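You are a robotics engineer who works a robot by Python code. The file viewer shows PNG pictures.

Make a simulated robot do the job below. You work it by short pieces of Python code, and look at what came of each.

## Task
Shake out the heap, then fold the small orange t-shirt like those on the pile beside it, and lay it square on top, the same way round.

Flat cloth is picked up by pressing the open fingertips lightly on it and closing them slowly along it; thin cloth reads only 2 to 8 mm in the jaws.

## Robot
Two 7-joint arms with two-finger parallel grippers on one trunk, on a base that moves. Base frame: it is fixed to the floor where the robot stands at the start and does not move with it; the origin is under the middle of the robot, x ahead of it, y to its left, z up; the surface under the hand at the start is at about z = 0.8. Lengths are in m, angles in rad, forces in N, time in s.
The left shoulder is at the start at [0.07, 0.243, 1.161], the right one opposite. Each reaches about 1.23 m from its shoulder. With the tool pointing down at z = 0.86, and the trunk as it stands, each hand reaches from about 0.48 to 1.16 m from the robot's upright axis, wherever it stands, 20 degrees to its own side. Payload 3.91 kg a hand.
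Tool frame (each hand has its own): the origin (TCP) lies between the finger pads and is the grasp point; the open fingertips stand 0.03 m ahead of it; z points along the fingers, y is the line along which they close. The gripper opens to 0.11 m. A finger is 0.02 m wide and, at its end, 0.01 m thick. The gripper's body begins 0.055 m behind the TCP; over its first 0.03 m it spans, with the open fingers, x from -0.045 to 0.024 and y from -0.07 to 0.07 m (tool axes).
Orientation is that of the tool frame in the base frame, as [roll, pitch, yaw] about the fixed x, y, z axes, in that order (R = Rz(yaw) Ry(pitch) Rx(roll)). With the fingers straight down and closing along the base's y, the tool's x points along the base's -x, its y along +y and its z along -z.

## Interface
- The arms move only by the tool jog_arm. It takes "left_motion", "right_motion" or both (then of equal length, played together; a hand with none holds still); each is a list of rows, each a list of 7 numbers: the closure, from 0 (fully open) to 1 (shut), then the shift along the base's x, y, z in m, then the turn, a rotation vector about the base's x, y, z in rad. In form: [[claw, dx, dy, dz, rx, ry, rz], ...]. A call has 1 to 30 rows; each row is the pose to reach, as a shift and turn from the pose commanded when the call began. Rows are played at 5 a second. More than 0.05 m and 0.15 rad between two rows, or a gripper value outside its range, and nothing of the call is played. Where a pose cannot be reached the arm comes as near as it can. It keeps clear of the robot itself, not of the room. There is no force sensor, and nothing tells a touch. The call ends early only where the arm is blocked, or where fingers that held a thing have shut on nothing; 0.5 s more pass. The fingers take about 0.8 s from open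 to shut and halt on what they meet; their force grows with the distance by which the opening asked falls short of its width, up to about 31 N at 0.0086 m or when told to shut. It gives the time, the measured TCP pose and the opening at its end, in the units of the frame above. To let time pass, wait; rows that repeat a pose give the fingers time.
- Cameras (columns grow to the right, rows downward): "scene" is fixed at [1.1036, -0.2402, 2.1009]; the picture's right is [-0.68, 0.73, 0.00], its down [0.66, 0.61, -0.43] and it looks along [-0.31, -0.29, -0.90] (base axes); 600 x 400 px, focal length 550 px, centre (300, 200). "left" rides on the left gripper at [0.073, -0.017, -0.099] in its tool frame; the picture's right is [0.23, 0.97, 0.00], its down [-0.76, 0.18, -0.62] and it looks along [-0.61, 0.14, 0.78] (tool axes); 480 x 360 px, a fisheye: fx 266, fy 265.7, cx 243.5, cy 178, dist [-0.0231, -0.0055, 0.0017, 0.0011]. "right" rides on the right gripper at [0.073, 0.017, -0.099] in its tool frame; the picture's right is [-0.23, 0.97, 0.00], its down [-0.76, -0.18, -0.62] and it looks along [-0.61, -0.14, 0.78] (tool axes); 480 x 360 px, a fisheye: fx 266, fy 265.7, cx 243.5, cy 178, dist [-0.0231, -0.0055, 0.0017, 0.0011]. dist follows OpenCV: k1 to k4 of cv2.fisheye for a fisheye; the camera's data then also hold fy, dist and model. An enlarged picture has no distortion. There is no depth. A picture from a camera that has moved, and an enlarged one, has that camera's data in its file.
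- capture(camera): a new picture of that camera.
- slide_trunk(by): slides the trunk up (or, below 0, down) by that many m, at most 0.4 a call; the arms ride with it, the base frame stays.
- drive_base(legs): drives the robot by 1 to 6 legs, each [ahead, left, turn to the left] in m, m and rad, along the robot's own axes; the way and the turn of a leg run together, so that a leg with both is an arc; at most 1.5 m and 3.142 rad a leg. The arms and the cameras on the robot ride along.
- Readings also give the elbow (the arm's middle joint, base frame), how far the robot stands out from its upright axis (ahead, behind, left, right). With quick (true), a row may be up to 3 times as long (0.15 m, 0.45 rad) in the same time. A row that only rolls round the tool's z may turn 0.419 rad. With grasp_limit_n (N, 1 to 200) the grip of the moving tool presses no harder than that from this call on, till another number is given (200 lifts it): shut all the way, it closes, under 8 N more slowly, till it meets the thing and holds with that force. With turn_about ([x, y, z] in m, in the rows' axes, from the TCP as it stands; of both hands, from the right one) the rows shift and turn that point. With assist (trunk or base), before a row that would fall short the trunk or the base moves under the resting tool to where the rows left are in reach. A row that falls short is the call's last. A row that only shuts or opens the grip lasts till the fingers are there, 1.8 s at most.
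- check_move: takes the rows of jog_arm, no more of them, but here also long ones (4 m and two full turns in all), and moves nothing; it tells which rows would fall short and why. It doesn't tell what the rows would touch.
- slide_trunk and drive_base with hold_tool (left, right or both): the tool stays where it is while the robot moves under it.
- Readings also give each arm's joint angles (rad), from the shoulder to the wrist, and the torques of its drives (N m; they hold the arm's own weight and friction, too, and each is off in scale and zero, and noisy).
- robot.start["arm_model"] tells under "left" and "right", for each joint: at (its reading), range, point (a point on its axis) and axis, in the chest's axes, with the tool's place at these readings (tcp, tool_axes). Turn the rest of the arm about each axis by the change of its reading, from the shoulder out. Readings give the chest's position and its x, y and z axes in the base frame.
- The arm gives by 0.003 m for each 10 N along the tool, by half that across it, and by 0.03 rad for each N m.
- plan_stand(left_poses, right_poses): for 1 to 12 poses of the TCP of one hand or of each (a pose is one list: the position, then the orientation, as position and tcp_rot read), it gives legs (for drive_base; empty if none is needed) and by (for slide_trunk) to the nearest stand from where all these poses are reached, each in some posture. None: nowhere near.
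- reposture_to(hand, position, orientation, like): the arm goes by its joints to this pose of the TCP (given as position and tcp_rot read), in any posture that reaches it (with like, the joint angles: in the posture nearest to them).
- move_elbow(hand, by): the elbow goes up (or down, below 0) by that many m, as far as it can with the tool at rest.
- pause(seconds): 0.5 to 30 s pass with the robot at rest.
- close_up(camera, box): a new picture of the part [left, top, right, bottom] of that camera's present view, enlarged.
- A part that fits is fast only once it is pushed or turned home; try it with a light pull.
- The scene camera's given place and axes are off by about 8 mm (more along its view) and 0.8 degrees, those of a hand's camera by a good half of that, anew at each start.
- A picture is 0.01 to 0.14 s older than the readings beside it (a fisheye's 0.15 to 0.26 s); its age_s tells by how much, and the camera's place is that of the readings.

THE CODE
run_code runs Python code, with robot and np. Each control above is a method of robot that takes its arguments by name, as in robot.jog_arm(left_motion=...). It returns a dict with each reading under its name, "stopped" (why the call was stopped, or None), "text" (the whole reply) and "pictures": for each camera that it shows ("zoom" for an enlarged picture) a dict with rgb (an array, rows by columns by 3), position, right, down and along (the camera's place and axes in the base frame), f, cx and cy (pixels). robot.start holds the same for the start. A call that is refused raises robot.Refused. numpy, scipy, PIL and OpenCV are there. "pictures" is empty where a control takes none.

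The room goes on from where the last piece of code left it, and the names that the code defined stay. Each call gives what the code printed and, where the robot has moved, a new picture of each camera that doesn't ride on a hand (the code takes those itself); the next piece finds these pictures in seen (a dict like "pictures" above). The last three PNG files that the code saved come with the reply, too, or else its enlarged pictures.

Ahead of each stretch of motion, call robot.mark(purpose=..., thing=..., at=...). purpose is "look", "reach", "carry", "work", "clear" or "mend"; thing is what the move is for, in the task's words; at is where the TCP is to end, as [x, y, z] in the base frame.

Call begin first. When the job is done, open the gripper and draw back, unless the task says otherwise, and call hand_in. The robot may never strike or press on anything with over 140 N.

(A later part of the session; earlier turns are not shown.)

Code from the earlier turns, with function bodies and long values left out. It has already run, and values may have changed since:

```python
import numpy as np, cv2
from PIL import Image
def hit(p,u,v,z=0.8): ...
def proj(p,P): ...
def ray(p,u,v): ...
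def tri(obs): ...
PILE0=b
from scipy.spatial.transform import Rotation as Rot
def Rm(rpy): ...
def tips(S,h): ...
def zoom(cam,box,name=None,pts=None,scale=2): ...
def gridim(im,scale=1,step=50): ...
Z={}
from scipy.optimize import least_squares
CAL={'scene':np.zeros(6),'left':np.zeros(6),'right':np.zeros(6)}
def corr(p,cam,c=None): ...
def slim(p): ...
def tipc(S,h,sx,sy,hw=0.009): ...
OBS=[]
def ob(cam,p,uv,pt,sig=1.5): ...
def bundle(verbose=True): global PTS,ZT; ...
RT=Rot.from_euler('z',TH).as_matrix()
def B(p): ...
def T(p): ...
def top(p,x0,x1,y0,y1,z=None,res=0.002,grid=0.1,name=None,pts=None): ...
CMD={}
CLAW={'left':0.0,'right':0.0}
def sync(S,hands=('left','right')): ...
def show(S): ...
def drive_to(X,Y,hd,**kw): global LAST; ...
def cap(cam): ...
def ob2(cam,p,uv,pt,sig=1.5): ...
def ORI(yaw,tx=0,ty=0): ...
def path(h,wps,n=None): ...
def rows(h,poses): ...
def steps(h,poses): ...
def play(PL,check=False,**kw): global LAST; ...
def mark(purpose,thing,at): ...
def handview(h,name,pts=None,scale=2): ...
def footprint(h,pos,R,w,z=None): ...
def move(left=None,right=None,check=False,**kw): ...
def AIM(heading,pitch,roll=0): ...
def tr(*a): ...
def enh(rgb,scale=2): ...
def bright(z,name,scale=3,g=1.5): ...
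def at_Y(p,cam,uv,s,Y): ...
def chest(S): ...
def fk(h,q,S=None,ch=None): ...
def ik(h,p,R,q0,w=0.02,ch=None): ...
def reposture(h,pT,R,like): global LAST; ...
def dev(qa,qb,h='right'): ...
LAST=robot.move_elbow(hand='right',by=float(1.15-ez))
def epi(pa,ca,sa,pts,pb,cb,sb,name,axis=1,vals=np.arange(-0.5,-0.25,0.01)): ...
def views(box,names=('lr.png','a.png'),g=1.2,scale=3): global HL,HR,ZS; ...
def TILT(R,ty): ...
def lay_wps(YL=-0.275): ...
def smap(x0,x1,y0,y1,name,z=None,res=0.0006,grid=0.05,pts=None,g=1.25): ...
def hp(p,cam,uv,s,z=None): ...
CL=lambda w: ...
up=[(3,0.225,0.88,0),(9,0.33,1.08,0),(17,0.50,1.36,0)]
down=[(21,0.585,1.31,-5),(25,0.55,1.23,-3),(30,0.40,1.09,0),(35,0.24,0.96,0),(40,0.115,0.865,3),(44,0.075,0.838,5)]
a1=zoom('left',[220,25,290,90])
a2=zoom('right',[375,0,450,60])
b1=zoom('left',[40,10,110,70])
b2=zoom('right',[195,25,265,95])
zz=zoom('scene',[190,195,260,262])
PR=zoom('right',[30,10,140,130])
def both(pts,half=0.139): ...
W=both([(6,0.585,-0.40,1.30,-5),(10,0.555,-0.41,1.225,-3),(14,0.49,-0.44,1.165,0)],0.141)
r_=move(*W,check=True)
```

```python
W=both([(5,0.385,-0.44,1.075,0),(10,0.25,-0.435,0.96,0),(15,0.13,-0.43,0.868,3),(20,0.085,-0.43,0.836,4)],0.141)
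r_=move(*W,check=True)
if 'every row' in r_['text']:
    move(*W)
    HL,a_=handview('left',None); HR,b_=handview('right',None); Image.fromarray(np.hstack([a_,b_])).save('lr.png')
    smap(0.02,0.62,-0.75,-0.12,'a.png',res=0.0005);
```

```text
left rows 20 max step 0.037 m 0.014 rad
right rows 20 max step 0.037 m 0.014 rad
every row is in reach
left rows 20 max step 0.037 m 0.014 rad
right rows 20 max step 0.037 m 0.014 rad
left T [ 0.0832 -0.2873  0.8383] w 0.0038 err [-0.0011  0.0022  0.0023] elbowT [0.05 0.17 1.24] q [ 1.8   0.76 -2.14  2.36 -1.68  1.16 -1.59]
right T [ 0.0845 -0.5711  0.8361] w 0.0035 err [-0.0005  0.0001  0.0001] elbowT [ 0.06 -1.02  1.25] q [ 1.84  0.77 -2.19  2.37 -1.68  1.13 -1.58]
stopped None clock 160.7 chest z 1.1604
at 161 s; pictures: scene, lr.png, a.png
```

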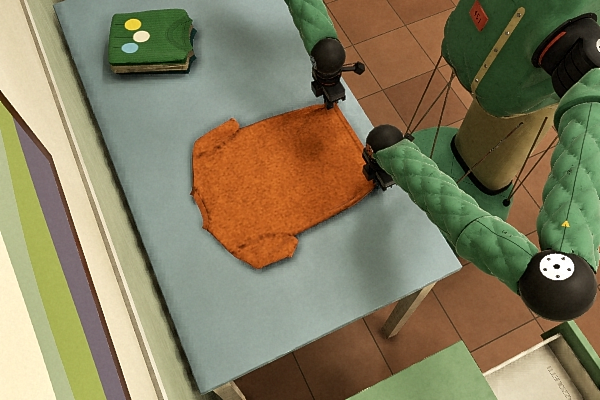

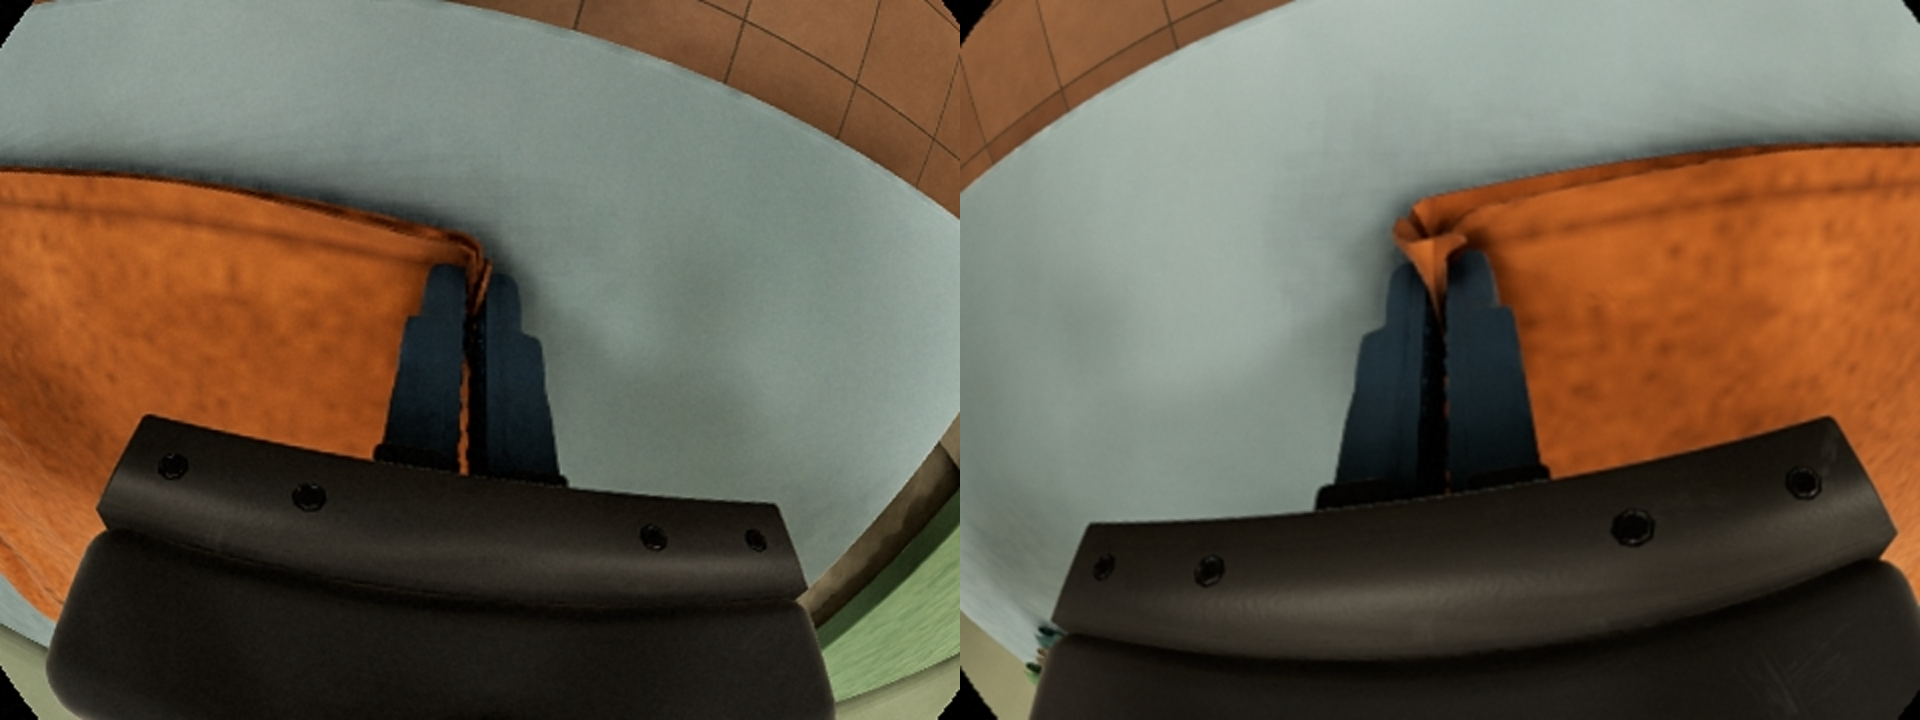

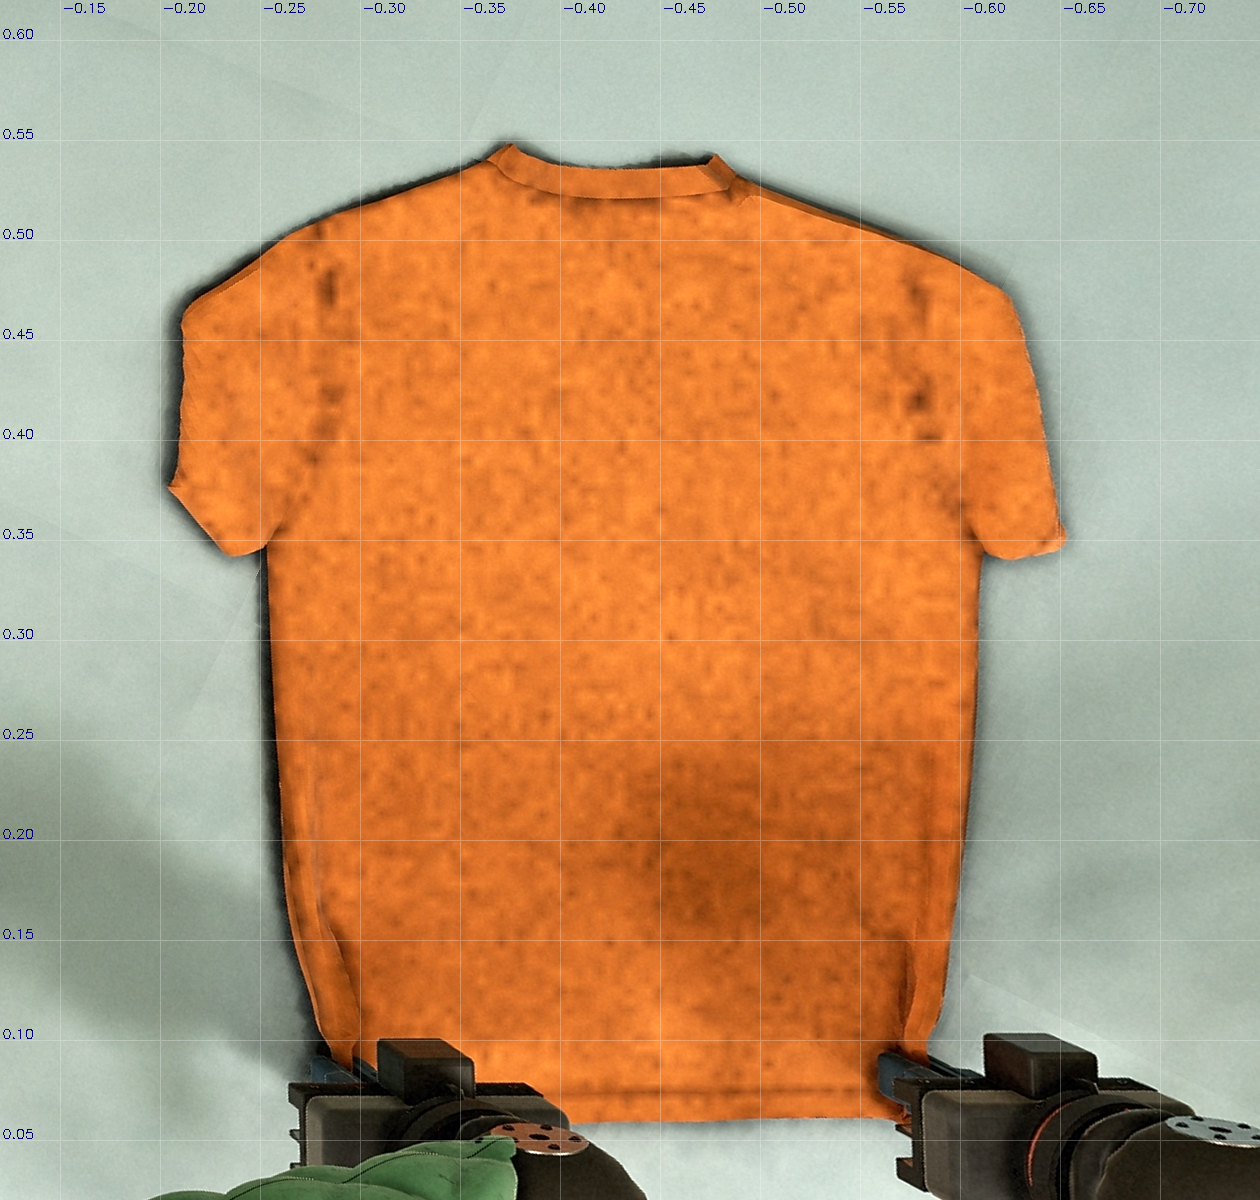

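```python
import inspect
ob2('right',PR,(526,722),'yel'); ob2('right',PR,(599,682),'crm'); ob2('right',PR,(696,751),'blu'); ob2('right',PR,(362,316),'colR'); ob2('right',PR,(614,353),'colL'); ob2('right',PR,(433,302),'dkR',2); ob2('right',PR,(665,345),'dkL',2)
# further pile corners, seen from the scene camera and a hand
ob2('scene',PILE0,(935,598),'hemL',3); ob2('right',Z['r2p'],(841,383),'hemL',2); ob2('left',Z['l2p'],(447,684),'hemL',2); ob2('right',PR,(750,432),'hemL',2)
def bundle(verbose=True):
    global PTS
    names=sorted({o[3] for o in OBS if isinstance(o[3],str)})
    X0=[tri([(corr(o[1],o[0]),*o[2]) for o in OBS if isinstance(o[3],str) and o[3]==n])[0] for n in names]
    cams=['scene','left','right']
    def f(x,split=False):
        res=[];C={c:x[6*i:6*i+6] for i,c in enumerate(cams)}; zt,hw,dz=x[18:21]; X=x[21:].reshape(-1,3)
        for cam,p,uv,pt,sig in OBS:
            P=X[names.index(pt)] if isinstance(pt,str) else tipc(pt[1],pt[2],pt[3],pt[4],hw)+Rm(pt[1][pt[2]+'_tcp_rot'])[:,2]*dz
            res+=list((proj(corr(p,cam,C[cam]),P)-uv)/sig)
        n=len(res)
        for c in cams:
            k=1 if c=='scene' else 0.6
            res+=list(C[c][:3]/(0.010*k))+list(C[c][3:]/(np.array([0.006,0.006,0.012])*k))
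        res+=[(hw-0.0095)/0.001,dz/0.001,(zt-0.7995)/0.001]
        for i,nm in enumerate(names):
            if nm.startswith('T_'): res.append((X[i,2]-zt+0.003)/0.002)   # the corners are rounded
        return (np.array(res),n) if split else np.array(res)
    s=least_squares(f,np.concatenate([CAL[c] for c in cams]+[[0.8,0.0095,0]]+X0),x_scale=0.01)
    for i,c in enumerate(cams): CAL[c]=s.x[6*i:6*i+6]; print(c,CAL[c].round(4))
    PTS={n:s.x[21+3*i:24+3*i] for i,n in enumerate(names)}
    rr,n=f(s.x,True); print('rms',rr[:n].std().round(2),np.abs(rr[:n]).max().round(1))
    for k,v in PTS.items(): print(k,T(v).round(4))
bundle()
top(corr(PILE0,'scene'),0.28,0.66,-1.17,-0.8,z=0.856,res=0.0004,grid=0.02,name='a.png')
top(corr(PR,'right'),0.28,0.66,-1.17,-0.8,z=0.856,res=0.0004,grid=0.02,name='b.png');
```

```text
scene [ 0.0058 -0.0025 -0.0085 -0.0094 -0.0107  0.0002]
left [-0.0034  0.0048  0.0085  0.004  -0.004  -0.0076]
right [ 0.0014  0.0039  0.0038 -0.0004 -0.0026  0.0065]
rms 0.51 2.4
T_fl [0.699  0.0014 0.7957]
T_nl [-3.000e-04  1.000e-03  7.952e-01]
blu [ 0.5321 -0.9706  0.8544]
colL [ 0.3655 -0.8972  0.8458]
colR [ 0.3282 -0.9959  0.8481]
crm [ 0.4875 -0.9988  0.8526]
dkL [ 0.3634 -0.893   0.8049]
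dkR [ 0.3239 -0.9913  0.8057]
dress [0.097  0.1522 0.7774]
hemL [ 0.4056 -0.8574  0.8417]
slv [ 0.5442 -0.0541  0.8055]
yel [ 0.4961 -1.0497  0.8563]
at 161 s; pictures: a.png, b.png
```

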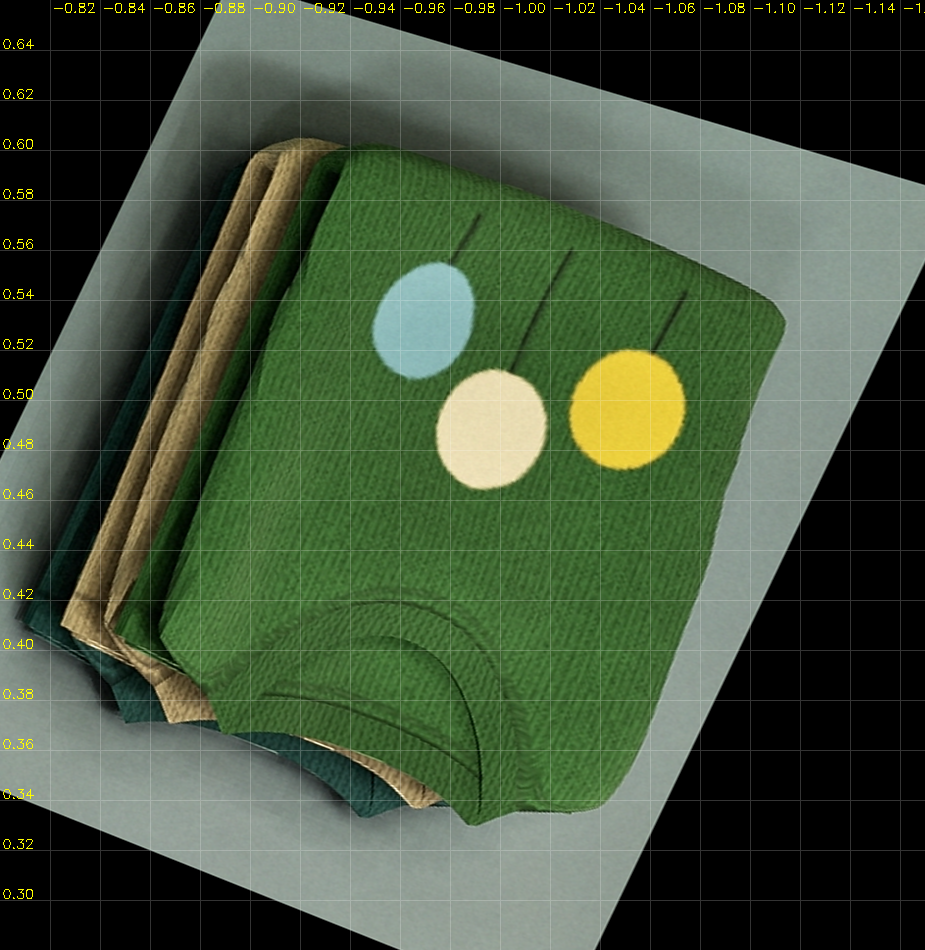

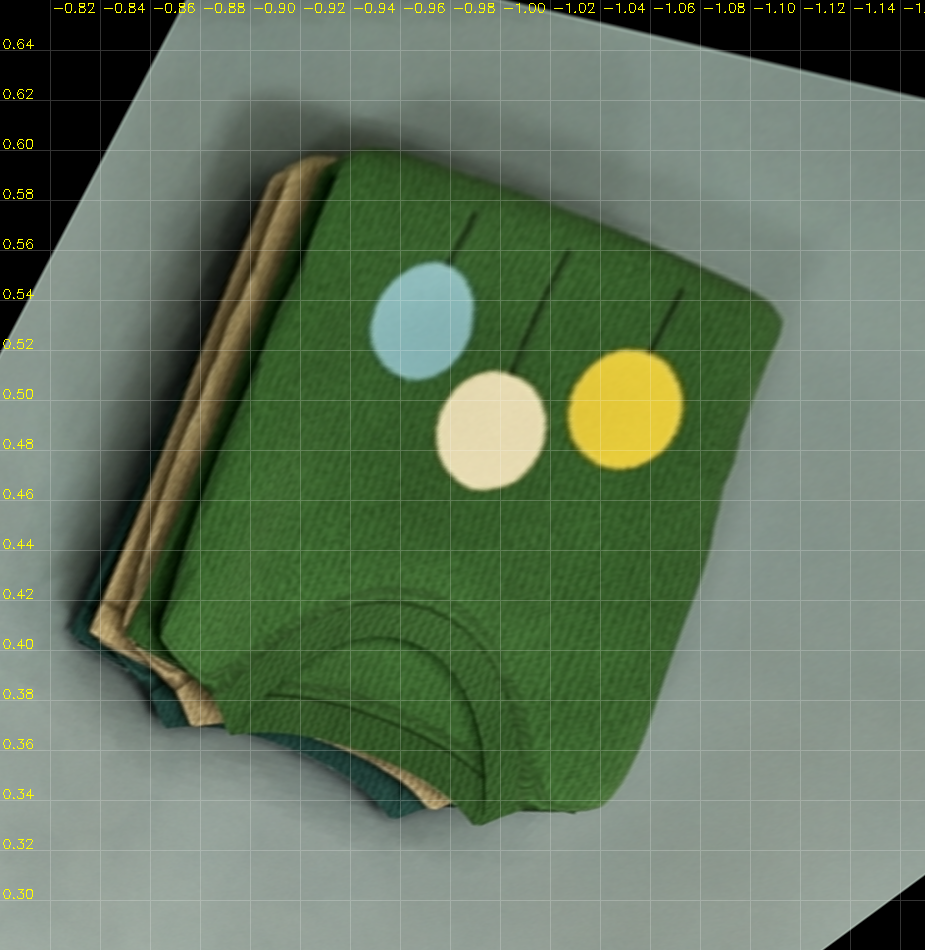

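```python
SL=np.array([0.44,-0.2255,0.83])
WR=[(3,[0.085,-0.588,0.838],None,CL(0.045)),(6,[0.09,-0.592,0.90],None,None),(12,[0.30,-0.38,0.94],ORI(0),CL(0.04)),(18,[SL[0],SL[1],0.885],None,CL(0.04))]
r_=move(right=WR,check=True)
if 'every row' in r_['text']:
    mark('reach','left sleeve of the orange t-shirt',SL)
    move(right=WR)
    HR,b_=handview('right','b.png',footprint('right',SL,ORI(0),0.04))
    smap(0.02,0.62,-0.75,-0.12,'a.png',res=0.0006);
```

```text
right rows 24 max step 0.049 m 0.013 rad
every row is in reach
right rows 24 max step 0.049 m 0.013 rad
left T [ 0.0835 -0.2858  0.8375] w 0.0038 err [-0.0003  0.0035  0.0015] elbowT [0.06 0.17 1.24] q [ 1.8   0.76 -2.14  2.37 -1.69  1.17 -1.58]
right T [ 0.4401 -0.2255  0.8847] w 0.0416 err [ 0.0001 -0.     -0.0003] elbowT [ 0.19 -0.65  1.22] q [ 1.71  0.04 -1.94  1.23 -1.31  1.27 -2.  ]
stopped None clock 166.6 chest z 1.1597
at 167 s; pictures: scene, b.png, a.png
```

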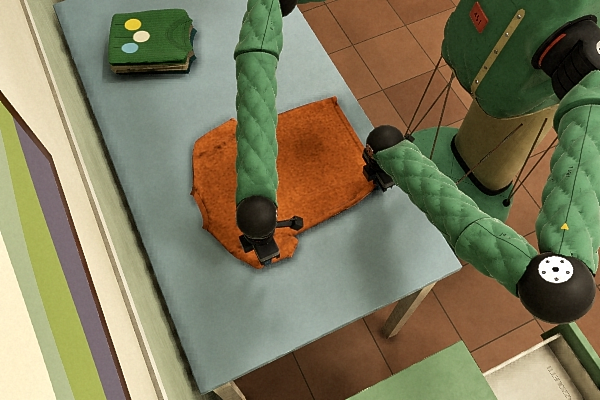

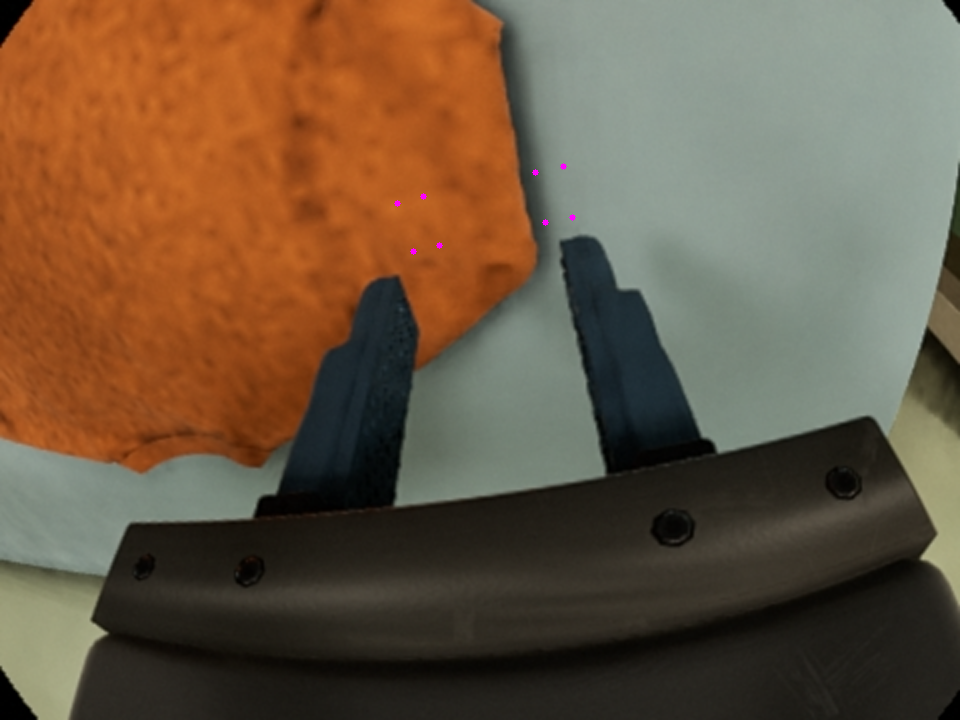

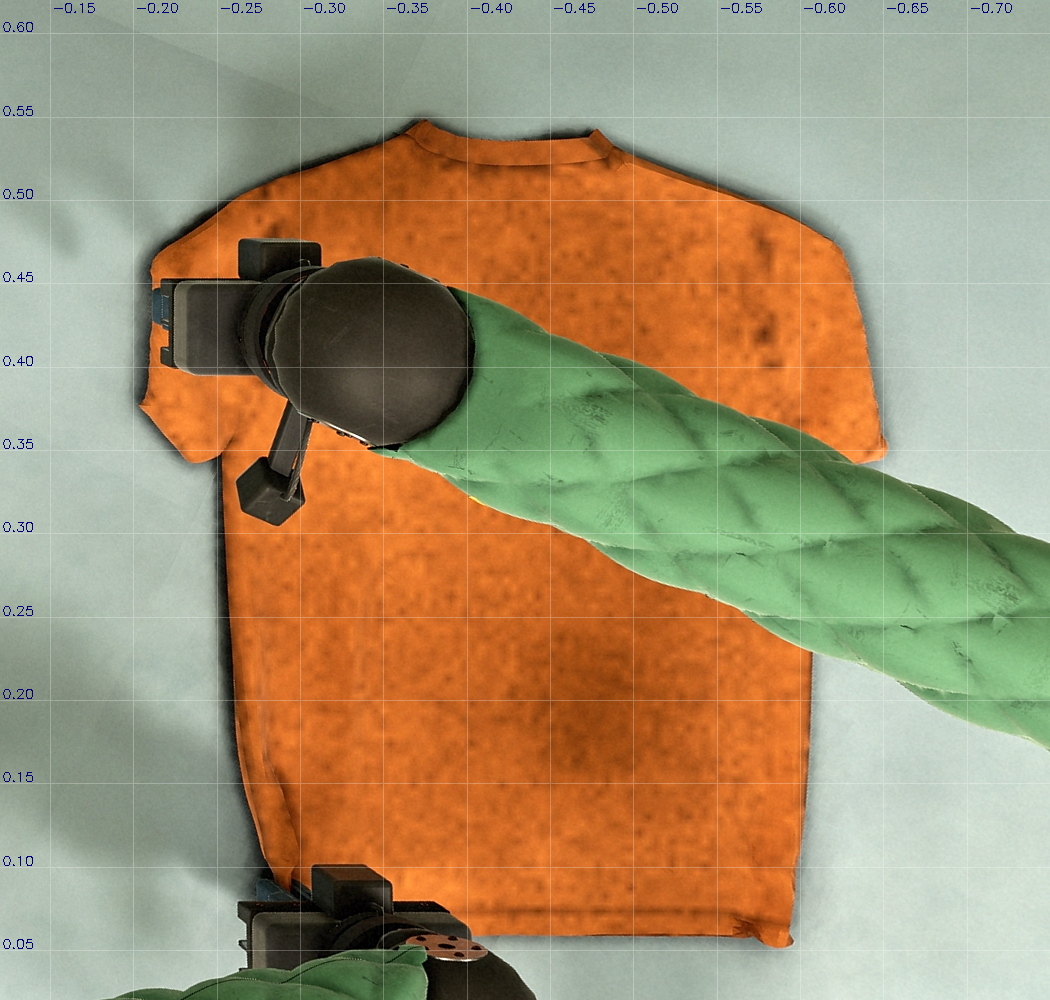

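```python
def pinch(specs,n=6):
    """specs: hand -> (posT, shift vector while closing). goes down, then closes slowly"""
    PL={}
    for h,(pos,sh) in specs.items():
        a=path(h,[(5,pos,None,None)]); p0,R0,c0=a[-1]
        PL[h]=a+[a[-1]]+[(p0+RT@np.array(sh)*k/n,R0,c0+(1-c0)*k/n) for k in range(1,n+1)]; PL[h]+=[PL[h][-1]]*2
    return play(PL)
def tipT(h):
    p,R=CMD[h]; return T(p+R[:,2]*0.03)
def arc(h,t1,H,R1,n=14):
    t0=tipT(h); R0=CMD[h][1]; rv=Rot.from_matrix(R1@R0.T).as_rotvec(); out=[]
    for k in range(1,n+1):
        u=k/n; u=0.5*u+0.5*(1-np.cos(np.pi*u))/2; s=(1-np.cos(np.pi*u))/2
        t=t0+(np.array(t1)-t0)*s+np.array([0,0,H*np.sin(np.pi*u)]); R=Rot.from_rotvec(rv*u).as_matrix()@R0
        out.append((B(t)-R[:,2]*0.03,R,CLAW[h]))
    return out
pinch({'right':([0.44,-0.2265,0.830],[0,-0.017,0])})
if LAST['right_width']>0.0015:
    PL={'left':arc('left',[0.083,-0.373,0.812],0.033,ORI(0,20)),'right':arc('right',[0.44,-0.4105,0.814],0.058,ORI(0,20))}
    if 'every row' in play(PL,check=True)['text']:
        mark('work','fold the left side of the orange t-shirt',T(PL['right'][-1][0]))
        play(PL)
        HL,a_=handview('left',None); HR,b_=handview('right',None); Image.fromarray(np.hstack([a_,b_])).save('lr.png')
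        smap(0.02,0.62,-0.72,-0.18,'a.png',res=0.0006);
```

```text
right rows 14 max step 0.015 m 0.000 rad
left T [ 0.0834 -0.286   0.8375] w 0.0038 err [-0.0004  0.0034  0.0015] elbowT [0.06 0.17 1.24] q [ 1.8   0.76 -2.14  2.36 -1.69  1.17 -1.58]
right T [ 0.44   -0.2421  0.8336] w 0.008 err [0.0005 0.0013 0.0036] elbowT [ 0.2  -0.66  1.2 ] q [ 1.66  0.05 -1.98  1.23 -1.34  1.22 -2.  ]
stopped None clock 169.5 chest z 1.1602
left rows 14 max step 0.013 m 0.033 rad
right rows 14 max step 0.025 m 0.032 rad
every row is in reach
left rows 14 max step 0.013 m 0.033 rad
right rows 14 max step 0.025 m 0.032 rad
left T [ 0.0819 -0.382   0.842 ] w 0.0038 err [-0.0006  0.0016  0.0018] elbowT [ 0.15 -0.02  1.27] q [ 1.83  0.36 -2.13  2.26 -1.6   1.4  -1.31]
right T [ 0.4397 -0.4209  0.8417] w 0.0038 err [-0.0003  0.     -0.0005] elbowT [ 0.16 -0.88  1.18] q [ 1.62  0.47 -1.9   1.52 -1.3   0.97 -2.19]
stopped None clock 173.5 chest z 1.1605
at 174 s; pictures: scene, lr.png, a.png
```

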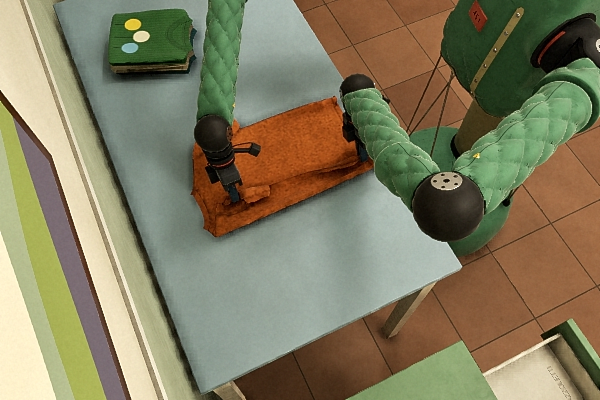

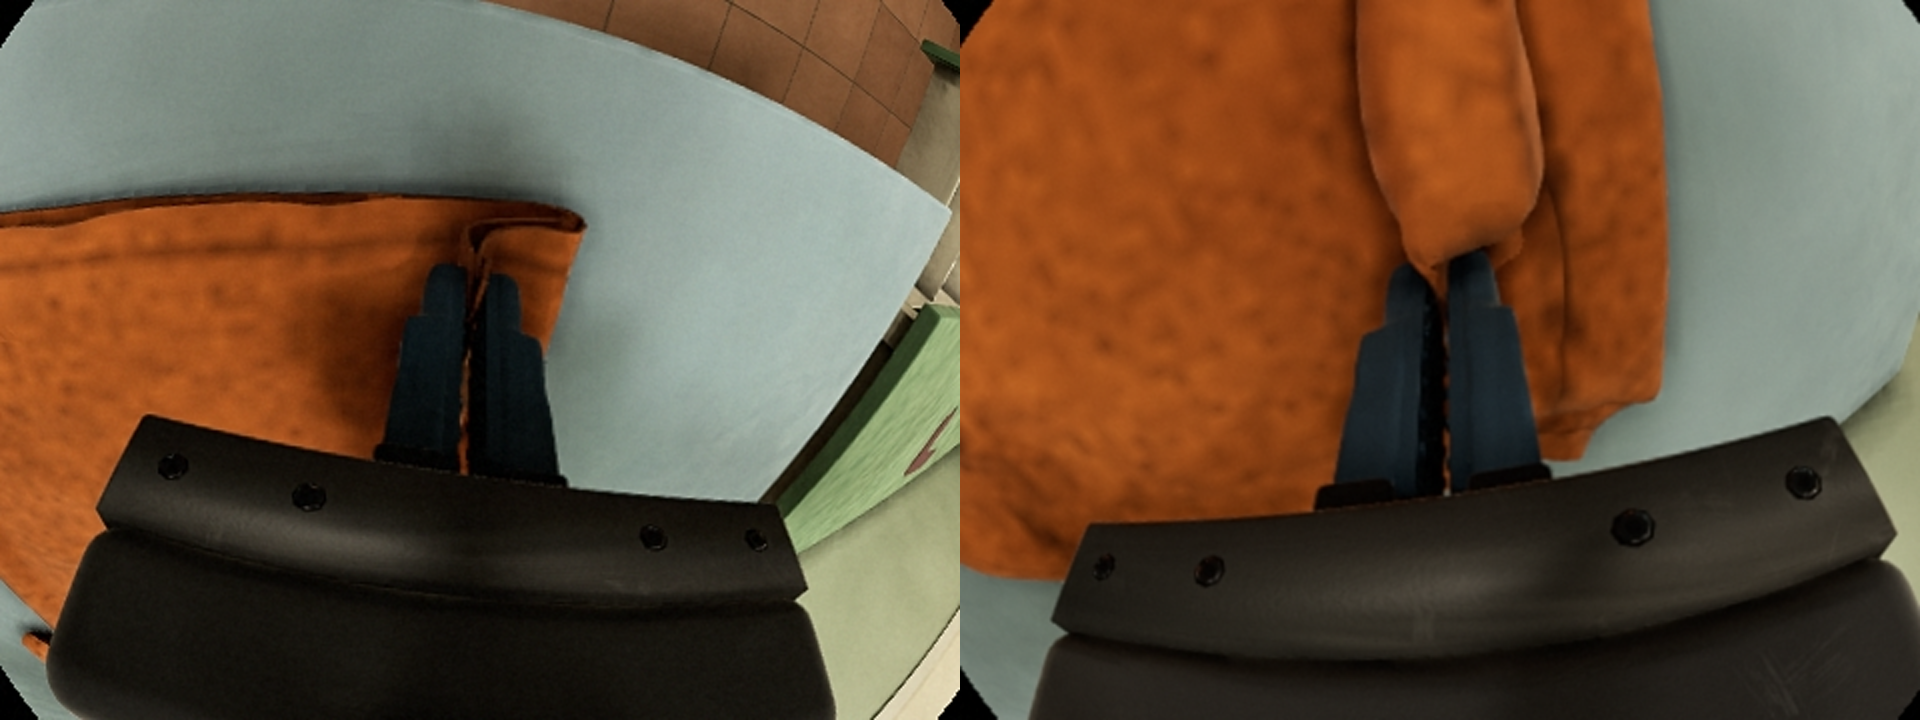

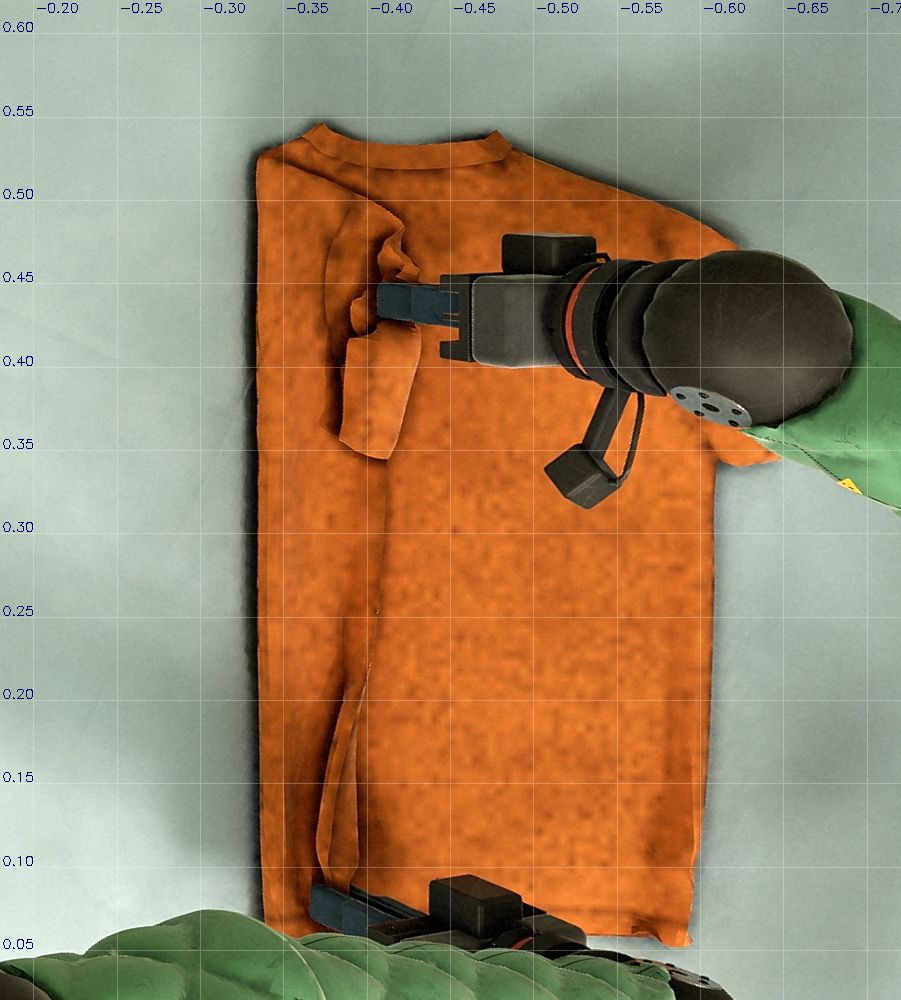

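```python
pl,pr=T(CMD['left'][0]),T(CMD['right'][0])
HRt=np.array([0.083,-0.581,0.829]); SR=np.array([0.44,-0.619,0.830])
WL=[(3,pl+[0,-0.008,0.005],None,CL(0.03)),(7,pl+[0,-0.05,0.012],None,CL(0.035)),(11,pl+[0,-0.11,0.055],ORI(0,10),CL(0.04)),(17,[HRt[0],HRt[1],0.885],ORI(0),CL(0.04))]
WR=[(3,pr+[0,-0.008,0.005],None,CL(0.03)),(7,pr+[0,-0.055,0.012],None,CL(0.035)),(11,pr+[0,-0.115,0.055],ORI(0,10),CL(0.04)),(17,[SR[0],SR[1],0.885],ORI(0),CL(0.04))]
r_=move(left=WL,right=WR,check=True)
if 'every row' in r_['text']:
    mark('reach','right sleeve and hem corner of the orange t-shirt',SR)
    move(left=WL,right=WR)
    HL,a_=handview('left',None,footprint('left',HRt,ORI(0),0.04)); HR,b_=handview('right',None,footprint('right',SR,ORI(0),0.04)); Image.fromarray(np.hstack([a_,b_])).save('lr.png')
    smap(0.02,0.62,-0.72,-0.18,'a.png',res=0.0006);
```

```text
left rows 17 max step 0.021 m 0.058 rad
right rows 17 max step 0.021 m 0.058 rad
every row is in reach
left rows 17 max step 0.021 m 0.058 rad
right rows 17 max step 0.021 m 0.058 rad
left T [ 0.082  -0.5804  0.8864] w 0.041 err [-0.0007  0.0009  0.0014] elbowT [ 0.18 -0.12  1.25] q [ 1.76  0.18 -1.89  2.11 -1.57  1.23 -1.25]
right T [ 0.4401 -0.6192  0.8843] w 0.039 err [ 0.0001 -0.0002 -0.0007] elbowT [ 0.1  -0.97  1.24] q [ 1.78  0.65 -2.02  1.6  -1.42  1.24 -2.24]
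stopped None clock 177.8 chest z 1.1597
at 178 s; pictures: scene, lr.png, a.png
```

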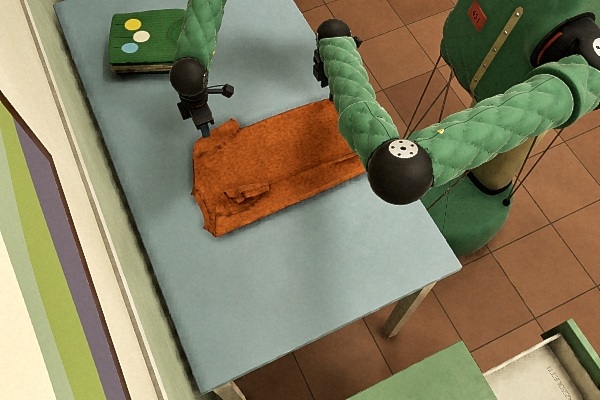

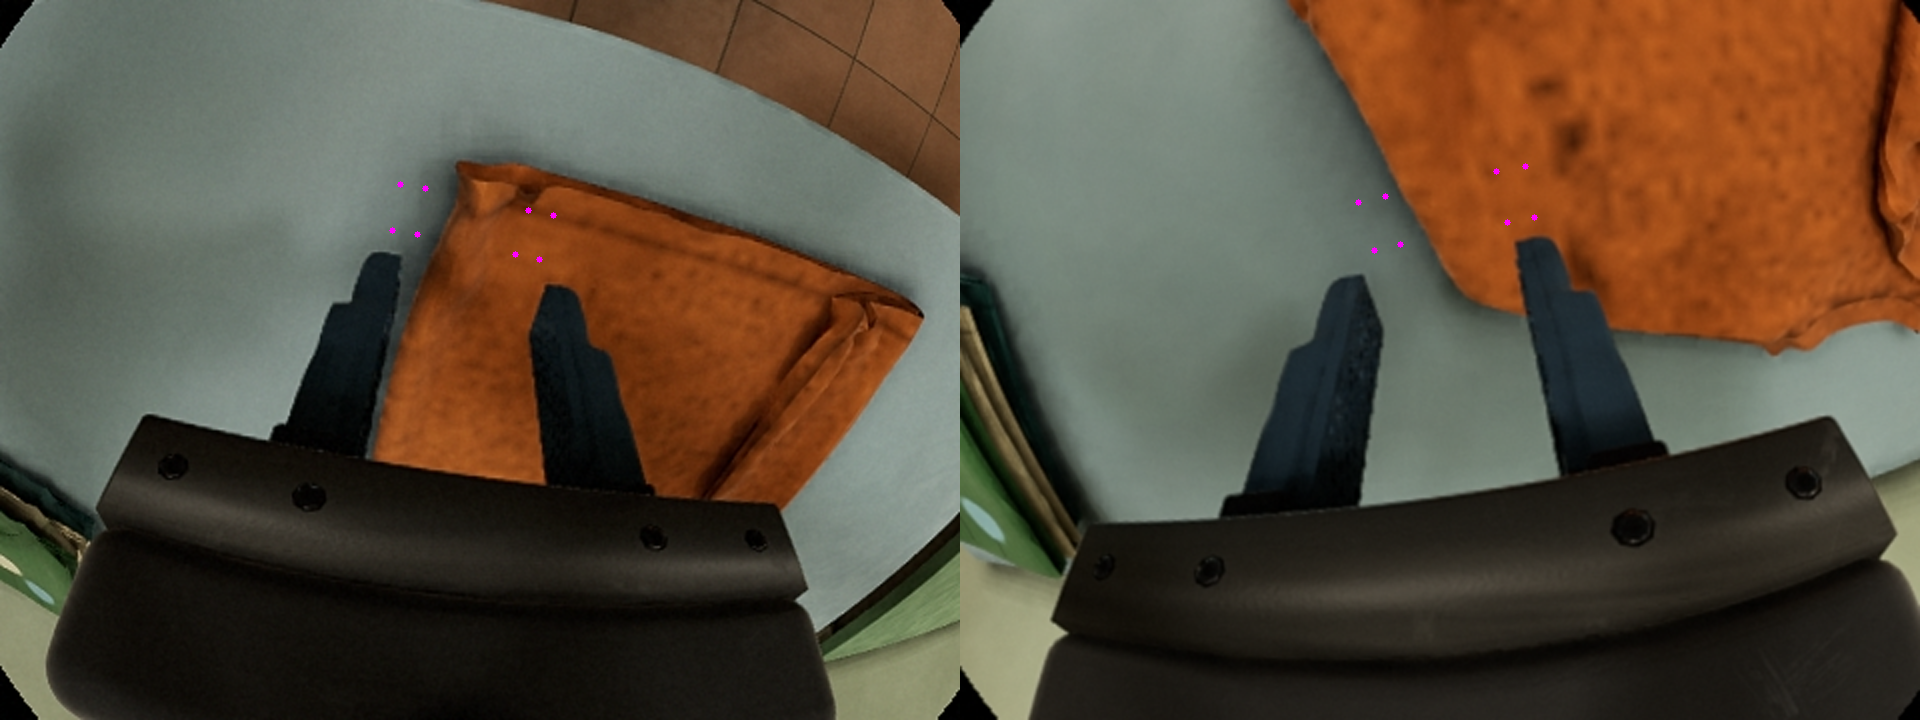

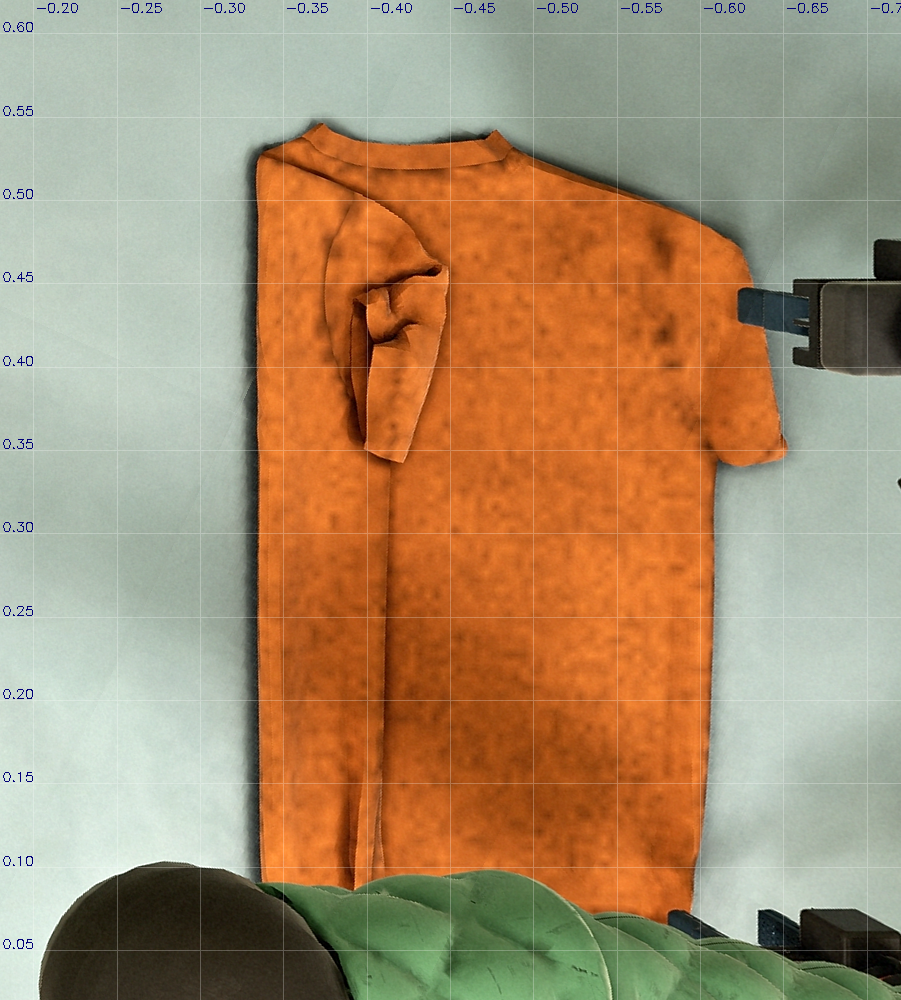

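```python
za=zoom('scene',[205,165,290,222]); bright(za,'a.png',3,1.3)
zb=zoom('right',[380,0,480,200]); bright(zb,'b.png',2,1.3)
zc=zoom('left',[330,120,480,270]); bright(zc,'c.png',2,1.3);
```

```text
at 178 s; pictures: a.png, b.png, c.png
```

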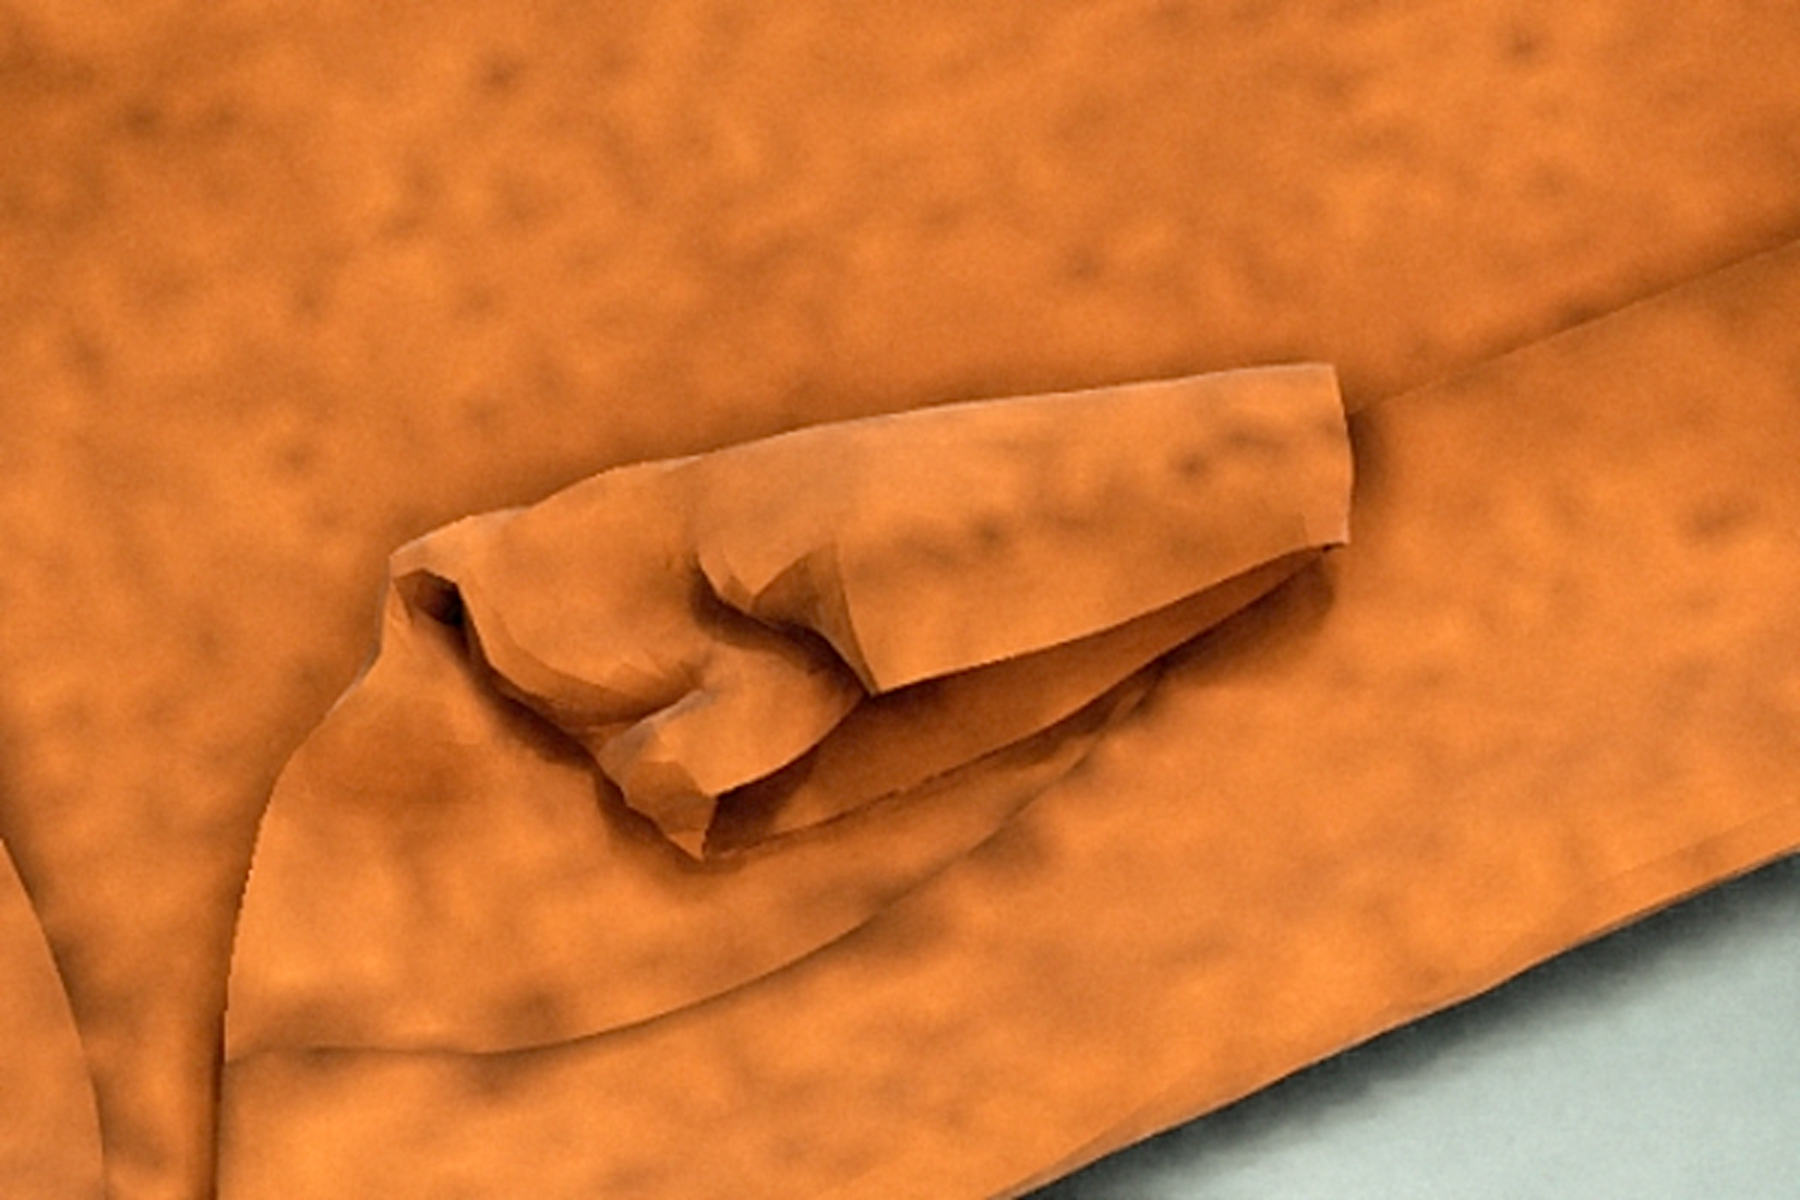

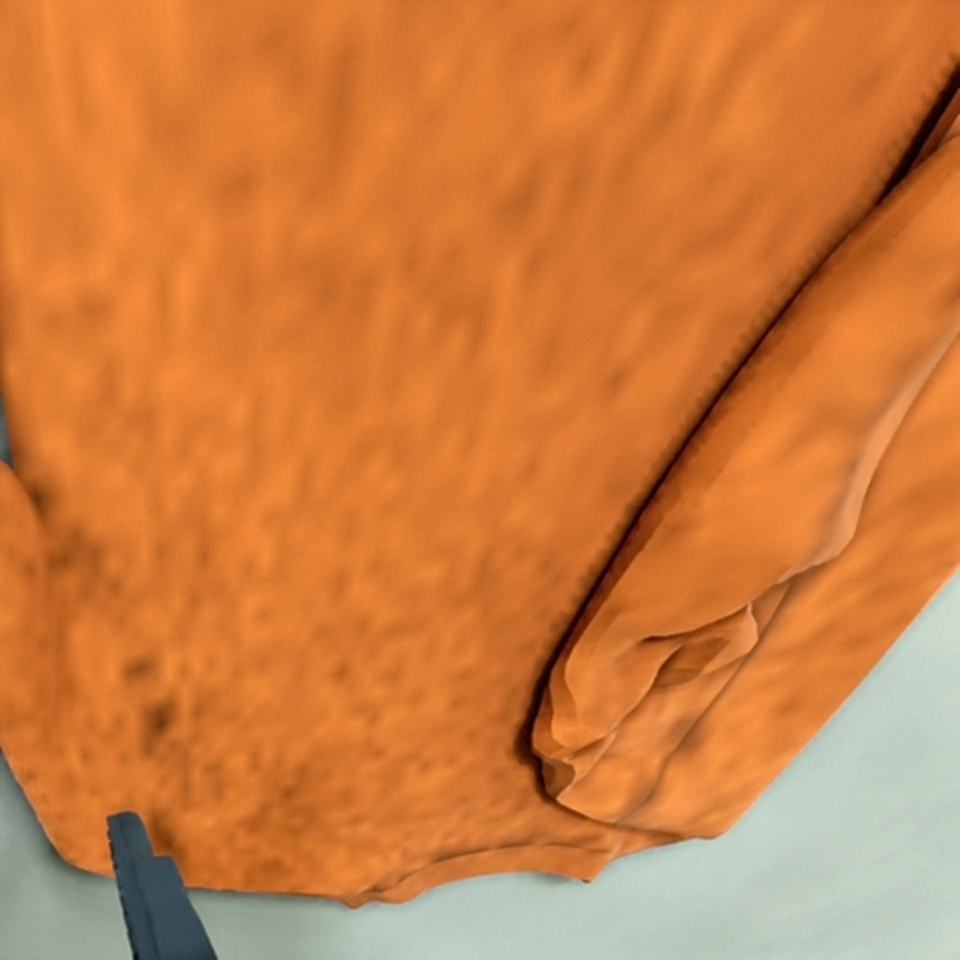

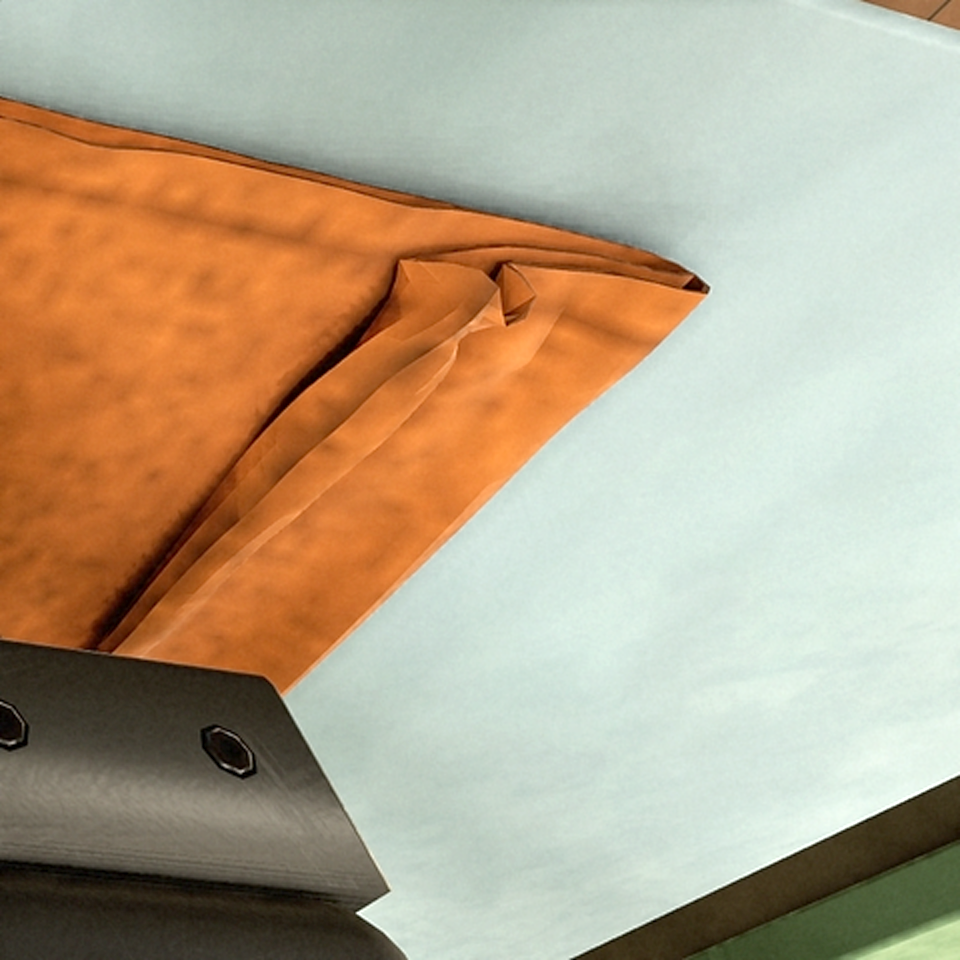

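```python
for nm,a,b in [('top tip',(878,692),(838,555)),('tip2',(715,797),(757,635)),('low tip',(703,858),(750,650)),('fold far',(392,555),(545,745)),('armhole top',(225,1058),(612,822)),]:
    print(nm,tr((za,'scene',3,a),(zb,'right',2,b)))
for nm,a,z in [('low edge mid',(900,793),0.809),('low tip',(703,858),0.810),('top edge mid',(1100,635),0.818),('near end',(1345,545),0.815),('fold mid',(850,422),0.815),('armhole',(800,960),0.807)]:
    print(nm,hp(za,'scene',a,3,z))
```

```text
top tip (array([ 0.414, -0.393,  0.826]), array([0.0006, 0.0006]))
tip2 (array([ 0.436, -0.391,  0.819]), array([0.0021, 0.0021]))
low tip (array([ 0.441, -0.386,  0.816]), array([0.0014, 0.0014]))
fold far (array([ 0.459, -0.439,  0.819]), array([0.002, 0.002]))
armhole top (array([ 0.505, -0.388,  0.812]), array([0.0005, 0.0005]))
low edge mid [ 0.4161 -0.3872  0.809 ]
low tip [ 0.4417 -0.3891  0.81  ]
top edge mid [ 0.3862 -0.3921  0.818 ]
near end [ 0.3533 -0.3918  0.815 ]
fold mid [ 0.4021 -0.4343  0.815 ]
armhole [ 0.4361 -0.3726  0.807 ]
at 178 s; pictures: none, as the robot has not moved
```

```python
C=np.array([0.412,-0.392,0.8375])
mark('mend','cuff of the left sleeve, folded back',C)
move(right=[(8,[C[0],C[1],0.875],None,CL(0.025))])
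pinch({'right':(C,[0,-0.009,0])},n=4)
HR,b_=handview('right','b.png')
za=zoom('scene',[195,160,300,230]); bright(za,'a.png',2,1.3);
```

```text
right rows 8 max step 0.041 m 0.000 rad
left T [ 0.082  -0.58    0.8865] w 0.041 err [-0.0006  0.0012  0.0015] elbowT [ 0.18 -0.12  1.25] q [ 1.76  0.18 -1.89  2.11 -1.57  1.23 -1.24]
right T [ 0.4119 -0.3922  0.8755] w 0.0253 err [-0.0001 -0.0002  0.0005] elbowT [ 0.17 -0.81  1.23] q [ 1.74  0.33 -1.97  1.54 -1.4   1.23 -1.99]
stopped None clock 179.9 chest z 1.1606
right rows 12 max step 0.011 m 0.000 rad
left T [ 0.0821 -0.58    0.8864] w 0.041 err [-0.0005  0.0012  0.0014] elbowT [ 0.18 -0.12  1.25] q [ 1.76  0.18 -1.89  2.11 -1.57  1.23 -1.25]
right T [ 0.4119 -0.4011  0.8384] w 0.0026 err [-0.0001 -0.0001  0.0009] elbowT [ 0.18 -0.81  1.22] q [ 1.7   0.34 -2.    1.53 -1.43  1.19 -1.99]
stopped None clock 182.4 chest z 1.1605
at 182 s; pictures: scene, b.png, a.png
```

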